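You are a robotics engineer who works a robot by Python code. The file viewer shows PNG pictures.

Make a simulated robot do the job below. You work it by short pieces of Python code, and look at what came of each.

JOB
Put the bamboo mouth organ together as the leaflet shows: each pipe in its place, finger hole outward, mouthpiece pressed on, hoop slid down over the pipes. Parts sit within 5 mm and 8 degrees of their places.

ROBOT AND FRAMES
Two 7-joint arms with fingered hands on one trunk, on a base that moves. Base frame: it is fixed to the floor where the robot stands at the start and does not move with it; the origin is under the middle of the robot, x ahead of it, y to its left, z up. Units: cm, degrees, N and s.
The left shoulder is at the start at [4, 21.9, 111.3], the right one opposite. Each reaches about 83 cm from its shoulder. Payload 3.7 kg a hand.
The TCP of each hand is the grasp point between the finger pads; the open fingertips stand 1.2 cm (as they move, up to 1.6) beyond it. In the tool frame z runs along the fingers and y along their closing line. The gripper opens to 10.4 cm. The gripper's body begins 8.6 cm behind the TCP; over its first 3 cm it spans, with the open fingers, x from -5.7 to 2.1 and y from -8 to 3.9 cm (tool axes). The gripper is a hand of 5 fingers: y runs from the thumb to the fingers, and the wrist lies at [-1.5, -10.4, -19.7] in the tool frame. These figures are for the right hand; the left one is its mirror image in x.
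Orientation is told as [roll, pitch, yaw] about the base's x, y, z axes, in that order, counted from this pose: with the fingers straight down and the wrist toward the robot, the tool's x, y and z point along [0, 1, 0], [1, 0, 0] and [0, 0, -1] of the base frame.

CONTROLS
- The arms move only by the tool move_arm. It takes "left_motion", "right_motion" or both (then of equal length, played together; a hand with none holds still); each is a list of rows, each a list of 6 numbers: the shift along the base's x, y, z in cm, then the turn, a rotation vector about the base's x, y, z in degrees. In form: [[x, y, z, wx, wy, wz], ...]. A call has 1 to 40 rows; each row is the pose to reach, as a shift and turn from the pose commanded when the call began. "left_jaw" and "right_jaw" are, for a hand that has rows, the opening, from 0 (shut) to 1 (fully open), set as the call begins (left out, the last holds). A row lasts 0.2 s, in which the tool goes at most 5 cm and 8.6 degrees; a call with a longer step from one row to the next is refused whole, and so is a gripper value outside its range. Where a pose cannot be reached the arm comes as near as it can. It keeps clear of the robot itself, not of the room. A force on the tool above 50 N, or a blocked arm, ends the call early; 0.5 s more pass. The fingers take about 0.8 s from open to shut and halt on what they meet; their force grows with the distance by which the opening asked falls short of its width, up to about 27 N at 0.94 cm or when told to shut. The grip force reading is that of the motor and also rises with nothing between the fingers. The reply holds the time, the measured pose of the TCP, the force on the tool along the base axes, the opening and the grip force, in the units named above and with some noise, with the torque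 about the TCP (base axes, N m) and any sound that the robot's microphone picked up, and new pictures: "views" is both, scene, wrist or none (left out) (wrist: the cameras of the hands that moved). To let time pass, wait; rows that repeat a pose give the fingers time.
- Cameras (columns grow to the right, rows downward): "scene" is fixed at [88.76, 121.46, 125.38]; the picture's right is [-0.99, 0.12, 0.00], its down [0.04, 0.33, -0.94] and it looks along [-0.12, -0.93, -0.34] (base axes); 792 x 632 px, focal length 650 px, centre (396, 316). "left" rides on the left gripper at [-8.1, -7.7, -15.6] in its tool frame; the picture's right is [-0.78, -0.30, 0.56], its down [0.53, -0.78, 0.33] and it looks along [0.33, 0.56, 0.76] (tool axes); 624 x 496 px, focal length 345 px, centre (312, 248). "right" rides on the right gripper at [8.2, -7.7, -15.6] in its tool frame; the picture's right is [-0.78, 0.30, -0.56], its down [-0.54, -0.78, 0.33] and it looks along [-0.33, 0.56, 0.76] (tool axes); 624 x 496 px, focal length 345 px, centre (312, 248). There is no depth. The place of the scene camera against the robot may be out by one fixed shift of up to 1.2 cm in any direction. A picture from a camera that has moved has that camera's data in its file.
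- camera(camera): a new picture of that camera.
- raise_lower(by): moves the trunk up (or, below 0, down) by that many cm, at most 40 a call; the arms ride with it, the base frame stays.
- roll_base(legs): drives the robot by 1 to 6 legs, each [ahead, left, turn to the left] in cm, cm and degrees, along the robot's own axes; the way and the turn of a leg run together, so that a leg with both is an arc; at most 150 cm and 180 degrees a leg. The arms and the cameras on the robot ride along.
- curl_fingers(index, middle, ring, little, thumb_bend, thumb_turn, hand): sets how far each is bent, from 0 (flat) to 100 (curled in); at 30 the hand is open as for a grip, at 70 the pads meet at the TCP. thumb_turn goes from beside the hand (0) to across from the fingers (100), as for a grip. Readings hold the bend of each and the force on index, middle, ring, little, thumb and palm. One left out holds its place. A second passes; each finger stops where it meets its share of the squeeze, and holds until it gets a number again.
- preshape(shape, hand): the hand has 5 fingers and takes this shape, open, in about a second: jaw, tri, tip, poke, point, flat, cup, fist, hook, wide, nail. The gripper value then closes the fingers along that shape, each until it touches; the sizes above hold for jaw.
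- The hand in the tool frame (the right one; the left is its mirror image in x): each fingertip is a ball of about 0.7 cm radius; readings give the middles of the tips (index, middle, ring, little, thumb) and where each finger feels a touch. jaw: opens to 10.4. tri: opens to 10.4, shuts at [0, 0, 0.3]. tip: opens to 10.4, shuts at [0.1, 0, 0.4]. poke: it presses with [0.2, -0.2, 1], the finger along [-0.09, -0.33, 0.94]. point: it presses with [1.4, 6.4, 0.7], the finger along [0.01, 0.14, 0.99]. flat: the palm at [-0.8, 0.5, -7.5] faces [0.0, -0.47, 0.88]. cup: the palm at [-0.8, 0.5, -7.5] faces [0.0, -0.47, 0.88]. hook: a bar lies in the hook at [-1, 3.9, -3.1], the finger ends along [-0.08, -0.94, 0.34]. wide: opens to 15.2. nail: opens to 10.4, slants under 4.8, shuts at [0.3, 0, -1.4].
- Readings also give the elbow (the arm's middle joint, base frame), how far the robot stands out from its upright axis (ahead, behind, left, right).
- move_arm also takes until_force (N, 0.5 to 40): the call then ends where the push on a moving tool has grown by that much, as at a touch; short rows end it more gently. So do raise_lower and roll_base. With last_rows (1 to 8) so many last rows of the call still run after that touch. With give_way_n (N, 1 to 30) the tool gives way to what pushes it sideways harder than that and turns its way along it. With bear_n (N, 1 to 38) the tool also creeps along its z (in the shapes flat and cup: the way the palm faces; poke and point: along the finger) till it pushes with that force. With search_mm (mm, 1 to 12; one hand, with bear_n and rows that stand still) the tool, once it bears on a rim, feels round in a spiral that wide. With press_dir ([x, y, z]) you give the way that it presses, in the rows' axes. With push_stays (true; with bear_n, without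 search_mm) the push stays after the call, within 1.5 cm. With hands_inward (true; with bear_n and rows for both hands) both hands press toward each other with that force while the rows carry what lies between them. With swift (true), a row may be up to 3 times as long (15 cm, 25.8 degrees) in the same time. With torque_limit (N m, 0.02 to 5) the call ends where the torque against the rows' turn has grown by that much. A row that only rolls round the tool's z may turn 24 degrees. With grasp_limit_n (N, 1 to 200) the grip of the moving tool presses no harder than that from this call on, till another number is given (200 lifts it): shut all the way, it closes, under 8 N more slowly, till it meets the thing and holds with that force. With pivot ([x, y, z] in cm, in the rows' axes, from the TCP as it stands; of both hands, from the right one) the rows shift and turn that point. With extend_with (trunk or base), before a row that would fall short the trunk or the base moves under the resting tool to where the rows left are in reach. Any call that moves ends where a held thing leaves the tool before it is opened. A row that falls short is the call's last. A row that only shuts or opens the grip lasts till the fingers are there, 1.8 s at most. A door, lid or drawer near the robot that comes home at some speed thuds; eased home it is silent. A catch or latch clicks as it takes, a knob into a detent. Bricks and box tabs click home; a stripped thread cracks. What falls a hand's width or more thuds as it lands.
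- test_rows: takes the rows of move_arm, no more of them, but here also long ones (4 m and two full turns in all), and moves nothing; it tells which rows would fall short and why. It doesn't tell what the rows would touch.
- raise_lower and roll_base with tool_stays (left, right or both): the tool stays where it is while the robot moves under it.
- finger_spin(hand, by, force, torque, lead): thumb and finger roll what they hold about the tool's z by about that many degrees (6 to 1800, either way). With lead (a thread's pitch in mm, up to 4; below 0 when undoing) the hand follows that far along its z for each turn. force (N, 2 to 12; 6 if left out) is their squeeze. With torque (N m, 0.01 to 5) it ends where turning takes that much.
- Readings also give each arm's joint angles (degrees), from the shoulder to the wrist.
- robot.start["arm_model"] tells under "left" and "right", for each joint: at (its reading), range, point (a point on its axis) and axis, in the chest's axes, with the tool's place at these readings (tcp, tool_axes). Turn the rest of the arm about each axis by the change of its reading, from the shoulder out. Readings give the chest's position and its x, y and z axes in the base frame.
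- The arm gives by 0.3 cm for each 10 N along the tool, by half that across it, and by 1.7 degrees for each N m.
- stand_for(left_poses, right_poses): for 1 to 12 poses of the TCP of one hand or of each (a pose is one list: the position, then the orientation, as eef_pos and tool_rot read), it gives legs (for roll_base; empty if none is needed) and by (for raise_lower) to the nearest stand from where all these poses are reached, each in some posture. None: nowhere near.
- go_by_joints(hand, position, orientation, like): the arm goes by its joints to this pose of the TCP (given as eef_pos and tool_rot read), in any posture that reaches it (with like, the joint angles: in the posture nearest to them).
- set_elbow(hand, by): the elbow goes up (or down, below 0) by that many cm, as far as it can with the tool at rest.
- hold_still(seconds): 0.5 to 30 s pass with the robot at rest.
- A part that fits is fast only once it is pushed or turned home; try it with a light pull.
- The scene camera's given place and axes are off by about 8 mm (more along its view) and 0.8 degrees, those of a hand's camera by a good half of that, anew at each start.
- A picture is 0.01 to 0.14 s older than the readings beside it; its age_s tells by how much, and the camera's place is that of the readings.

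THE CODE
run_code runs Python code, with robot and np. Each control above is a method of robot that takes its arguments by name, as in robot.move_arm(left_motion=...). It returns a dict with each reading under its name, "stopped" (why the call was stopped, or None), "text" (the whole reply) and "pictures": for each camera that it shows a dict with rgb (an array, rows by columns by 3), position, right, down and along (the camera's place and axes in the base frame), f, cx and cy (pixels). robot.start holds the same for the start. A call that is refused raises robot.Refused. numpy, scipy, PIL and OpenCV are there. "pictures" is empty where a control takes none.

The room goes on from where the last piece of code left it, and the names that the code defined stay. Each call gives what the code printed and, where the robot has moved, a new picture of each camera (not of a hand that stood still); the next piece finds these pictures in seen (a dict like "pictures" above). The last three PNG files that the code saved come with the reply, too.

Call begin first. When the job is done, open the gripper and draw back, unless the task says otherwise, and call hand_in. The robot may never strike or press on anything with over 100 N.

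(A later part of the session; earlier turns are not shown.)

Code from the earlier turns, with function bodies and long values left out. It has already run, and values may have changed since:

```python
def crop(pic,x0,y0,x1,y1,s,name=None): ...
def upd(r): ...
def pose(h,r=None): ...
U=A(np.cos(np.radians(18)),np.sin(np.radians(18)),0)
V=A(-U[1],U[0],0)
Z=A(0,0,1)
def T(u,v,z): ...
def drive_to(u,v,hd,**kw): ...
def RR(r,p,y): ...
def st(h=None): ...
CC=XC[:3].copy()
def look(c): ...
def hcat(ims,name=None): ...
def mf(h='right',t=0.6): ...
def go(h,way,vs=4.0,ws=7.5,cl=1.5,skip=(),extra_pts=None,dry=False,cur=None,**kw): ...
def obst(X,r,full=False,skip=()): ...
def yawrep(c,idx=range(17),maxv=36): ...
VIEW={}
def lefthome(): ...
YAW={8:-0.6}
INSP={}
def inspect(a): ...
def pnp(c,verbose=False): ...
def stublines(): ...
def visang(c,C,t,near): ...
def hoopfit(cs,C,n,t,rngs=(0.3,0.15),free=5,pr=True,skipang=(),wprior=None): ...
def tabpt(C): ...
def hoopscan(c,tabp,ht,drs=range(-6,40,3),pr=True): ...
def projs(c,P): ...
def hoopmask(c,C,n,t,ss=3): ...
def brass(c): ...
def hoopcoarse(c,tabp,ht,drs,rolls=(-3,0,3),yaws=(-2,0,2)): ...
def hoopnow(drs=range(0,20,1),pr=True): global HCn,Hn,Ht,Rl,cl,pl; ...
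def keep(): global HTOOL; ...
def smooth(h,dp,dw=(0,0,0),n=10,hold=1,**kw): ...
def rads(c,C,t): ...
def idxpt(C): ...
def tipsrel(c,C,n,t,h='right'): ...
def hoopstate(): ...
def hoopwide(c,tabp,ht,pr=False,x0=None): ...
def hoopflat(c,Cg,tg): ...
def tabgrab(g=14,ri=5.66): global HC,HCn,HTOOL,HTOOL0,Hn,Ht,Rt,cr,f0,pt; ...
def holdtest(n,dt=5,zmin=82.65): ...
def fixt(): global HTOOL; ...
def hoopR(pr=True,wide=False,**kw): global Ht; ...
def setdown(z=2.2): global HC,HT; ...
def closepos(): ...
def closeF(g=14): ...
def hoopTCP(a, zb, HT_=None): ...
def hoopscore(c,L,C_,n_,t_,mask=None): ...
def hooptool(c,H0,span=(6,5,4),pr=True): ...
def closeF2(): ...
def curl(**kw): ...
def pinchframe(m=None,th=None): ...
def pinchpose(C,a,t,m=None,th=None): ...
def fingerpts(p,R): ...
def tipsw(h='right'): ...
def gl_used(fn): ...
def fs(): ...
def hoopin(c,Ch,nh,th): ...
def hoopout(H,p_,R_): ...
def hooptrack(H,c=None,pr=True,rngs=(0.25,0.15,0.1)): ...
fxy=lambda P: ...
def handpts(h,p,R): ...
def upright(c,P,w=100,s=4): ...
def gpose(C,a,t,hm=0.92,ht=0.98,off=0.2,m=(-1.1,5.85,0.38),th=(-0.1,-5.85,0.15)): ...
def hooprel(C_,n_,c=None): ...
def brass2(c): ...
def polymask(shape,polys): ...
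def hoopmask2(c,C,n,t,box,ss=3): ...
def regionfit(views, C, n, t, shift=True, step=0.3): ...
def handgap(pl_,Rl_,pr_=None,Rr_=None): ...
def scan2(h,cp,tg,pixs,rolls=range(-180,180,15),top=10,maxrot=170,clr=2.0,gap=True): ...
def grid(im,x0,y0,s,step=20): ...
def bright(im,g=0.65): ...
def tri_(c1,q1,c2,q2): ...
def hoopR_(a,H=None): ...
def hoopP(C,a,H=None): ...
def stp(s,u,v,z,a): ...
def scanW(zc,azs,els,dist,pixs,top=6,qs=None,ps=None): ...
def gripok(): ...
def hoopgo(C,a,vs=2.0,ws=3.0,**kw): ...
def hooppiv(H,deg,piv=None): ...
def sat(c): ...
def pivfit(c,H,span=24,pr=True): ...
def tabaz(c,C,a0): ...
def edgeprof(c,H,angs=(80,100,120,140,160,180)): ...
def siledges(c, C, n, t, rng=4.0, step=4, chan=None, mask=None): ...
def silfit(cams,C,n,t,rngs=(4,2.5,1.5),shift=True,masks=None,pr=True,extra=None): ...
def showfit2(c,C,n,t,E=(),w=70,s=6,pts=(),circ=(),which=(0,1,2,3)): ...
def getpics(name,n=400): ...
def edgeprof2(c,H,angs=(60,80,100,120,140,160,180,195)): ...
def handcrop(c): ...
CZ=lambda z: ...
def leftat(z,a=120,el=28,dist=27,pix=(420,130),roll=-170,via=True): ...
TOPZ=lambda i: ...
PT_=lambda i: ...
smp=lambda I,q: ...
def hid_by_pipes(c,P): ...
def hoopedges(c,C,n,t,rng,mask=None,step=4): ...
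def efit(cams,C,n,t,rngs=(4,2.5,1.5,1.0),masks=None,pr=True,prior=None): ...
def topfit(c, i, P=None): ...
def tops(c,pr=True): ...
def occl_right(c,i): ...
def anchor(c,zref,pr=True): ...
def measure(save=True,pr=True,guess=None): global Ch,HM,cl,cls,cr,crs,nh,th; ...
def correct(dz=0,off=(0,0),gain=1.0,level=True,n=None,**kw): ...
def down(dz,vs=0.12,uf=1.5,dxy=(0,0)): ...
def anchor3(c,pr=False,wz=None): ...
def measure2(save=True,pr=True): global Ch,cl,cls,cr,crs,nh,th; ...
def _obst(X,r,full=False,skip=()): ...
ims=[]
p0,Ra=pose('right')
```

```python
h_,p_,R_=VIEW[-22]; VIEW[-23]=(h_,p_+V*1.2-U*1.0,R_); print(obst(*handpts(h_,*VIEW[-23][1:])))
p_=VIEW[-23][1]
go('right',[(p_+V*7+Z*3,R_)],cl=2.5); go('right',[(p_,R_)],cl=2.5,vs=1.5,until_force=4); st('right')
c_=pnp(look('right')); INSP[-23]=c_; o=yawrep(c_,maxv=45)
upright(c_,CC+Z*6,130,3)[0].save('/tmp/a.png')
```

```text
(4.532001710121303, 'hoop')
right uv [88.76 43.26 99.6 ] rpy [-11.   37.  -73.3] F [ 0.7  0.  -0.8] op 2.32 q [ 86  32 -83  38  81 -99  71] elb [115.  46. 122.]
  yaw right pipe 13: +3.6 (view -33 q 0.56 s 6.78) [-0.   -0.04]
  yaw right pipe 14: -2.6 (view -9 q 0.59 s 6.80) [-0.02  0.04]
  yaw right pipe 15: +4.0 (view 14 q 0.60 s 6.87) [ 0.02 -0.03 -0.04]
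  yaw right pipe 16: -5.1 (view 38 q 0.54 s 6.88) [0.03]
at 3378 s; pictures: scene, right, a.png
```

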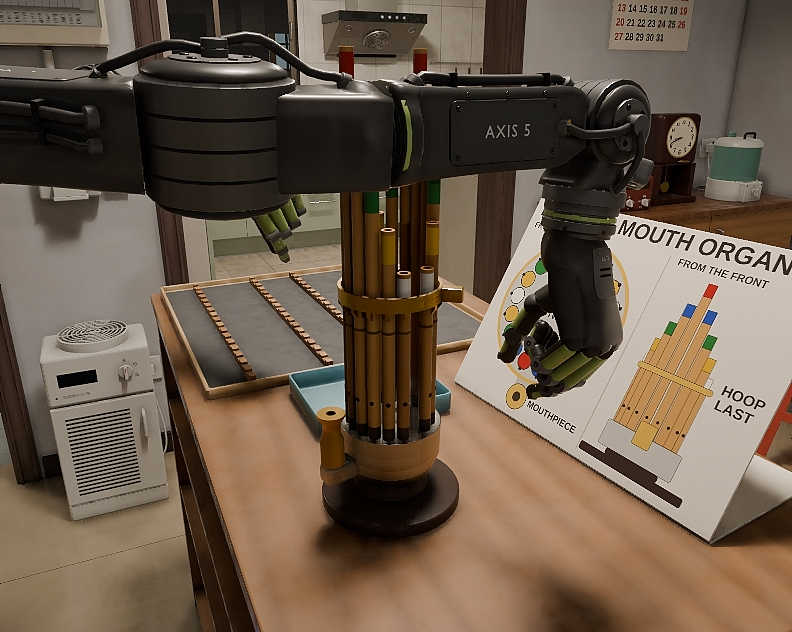

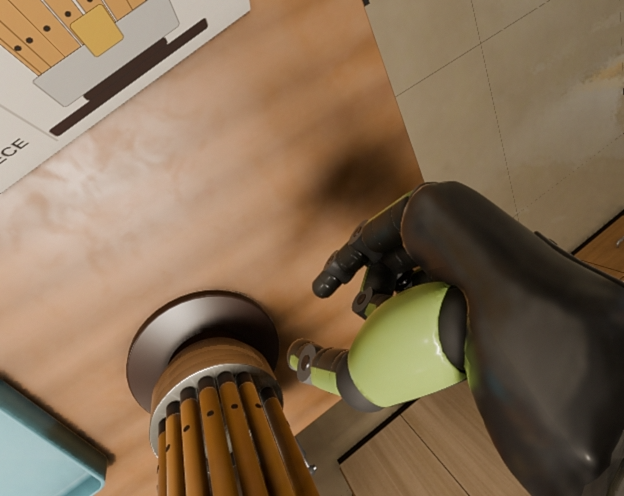

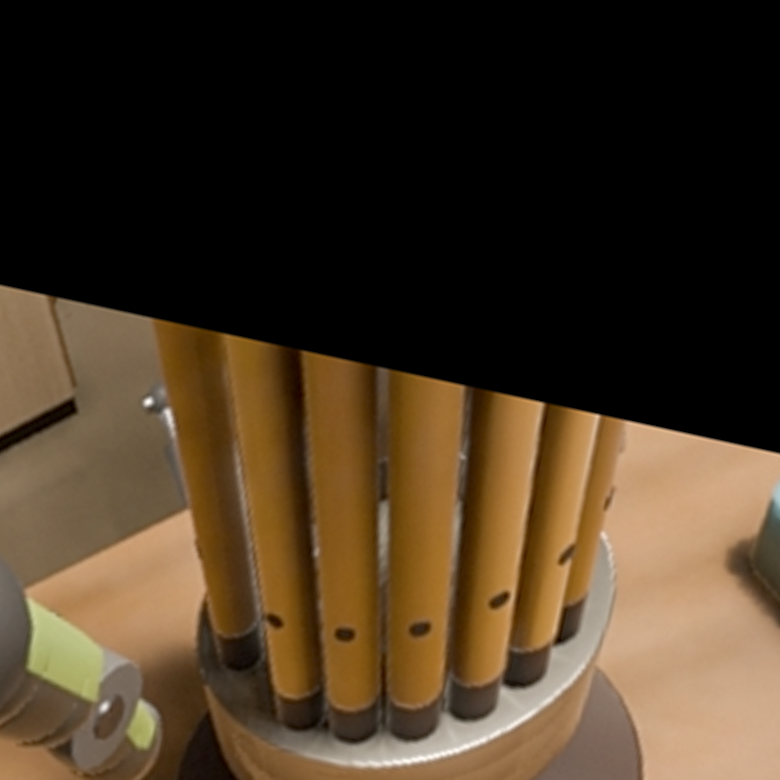

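```python
p0,Ra=pose('right'); go('right',[(p0+V*7+Z*3,Ra),(T(102,56,106),RR(10,10,10))],cl=2.5)
go('right',[(T(112,54,106),RR(10,0,10))],cl=3)
go('left',[(T(106,-6,104),RR(15,0,-60))],cl=3)
r=upd(robot.move_arm(left_motion=[[0,0,0,0,0,0]]*6,right_motion=[[0,0,0,0,0,0]]*6,left_jaw=1.0,right_jaw=1.0))
r=drive_to(161,9,179.5); st()
mf('right',3.0)
cs=look('scene'); cr=look('right'); cl=look('left')
bright(crop(cs,290,30,730,560,2),0.8).save('/tmp/a.png')
```

```text
base uv [160.99   9.01] head-18 -180.5 chest [160.76   9.11 123.44] -180.61 out [45.3, 28.9, 55.3, 58.4] trunk [-47.2, 0.0]
left uv [120.18  -5.62 103.99] rpy [ 15.3  -0.3 -60.3] F [-0.4  0.5  0.2] op 9.69 q [ 87  63 -87 133  67 -57  12] elb [140. -40. 123.]
right uv [126.06  54.55 105.89] rpy [9.8 0.  9.8] F [ 0.1 -0.4  0.1] op 9.59 q [ 79 108 -78 113 106 -54  -5] elb [165.  62. 125.]
at 3397 s; pictures: scene, right, left, a.png
```

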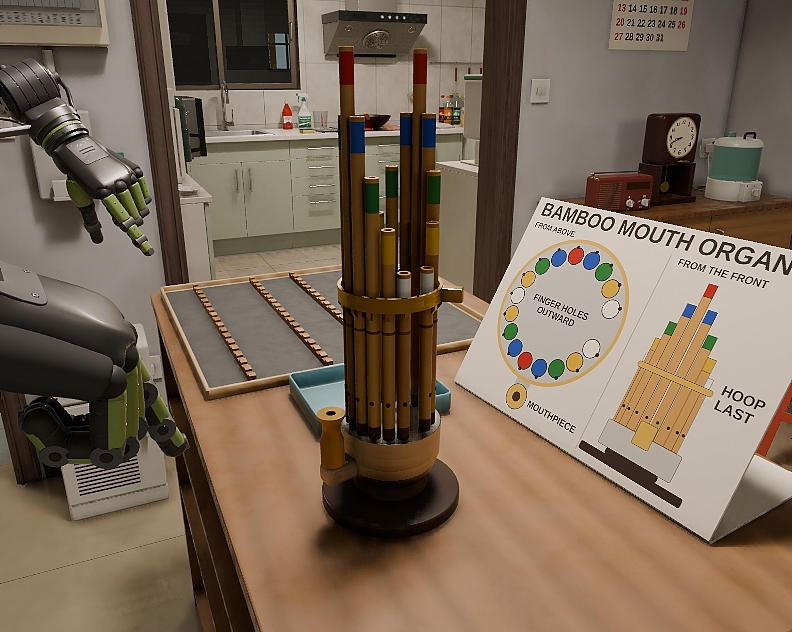

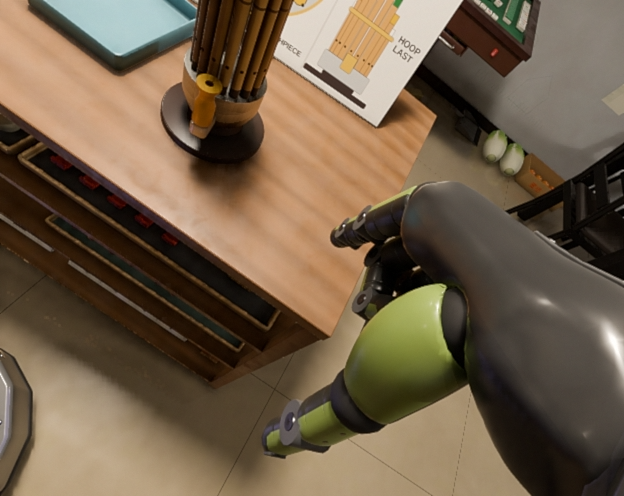

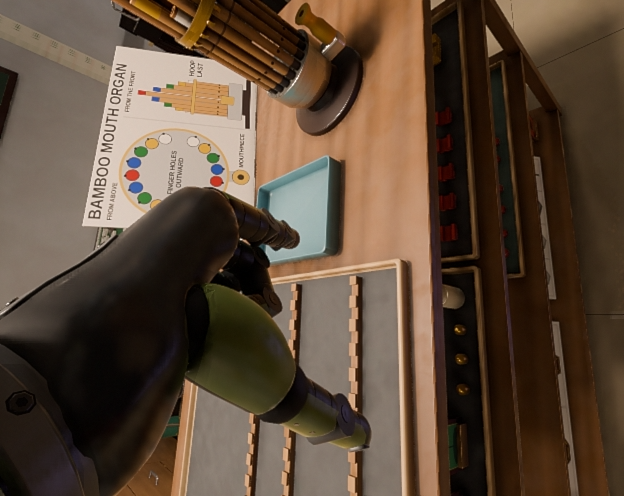

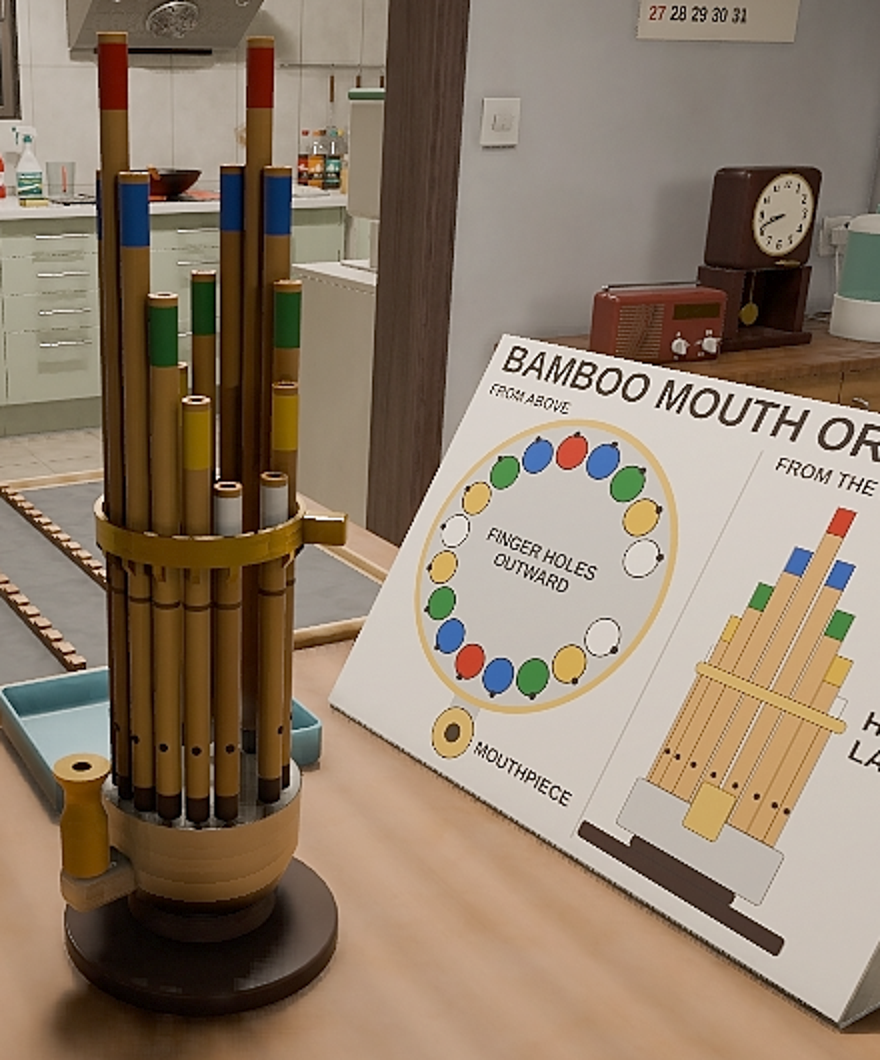

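Request:
hand_in()

```text
Handed in.
```

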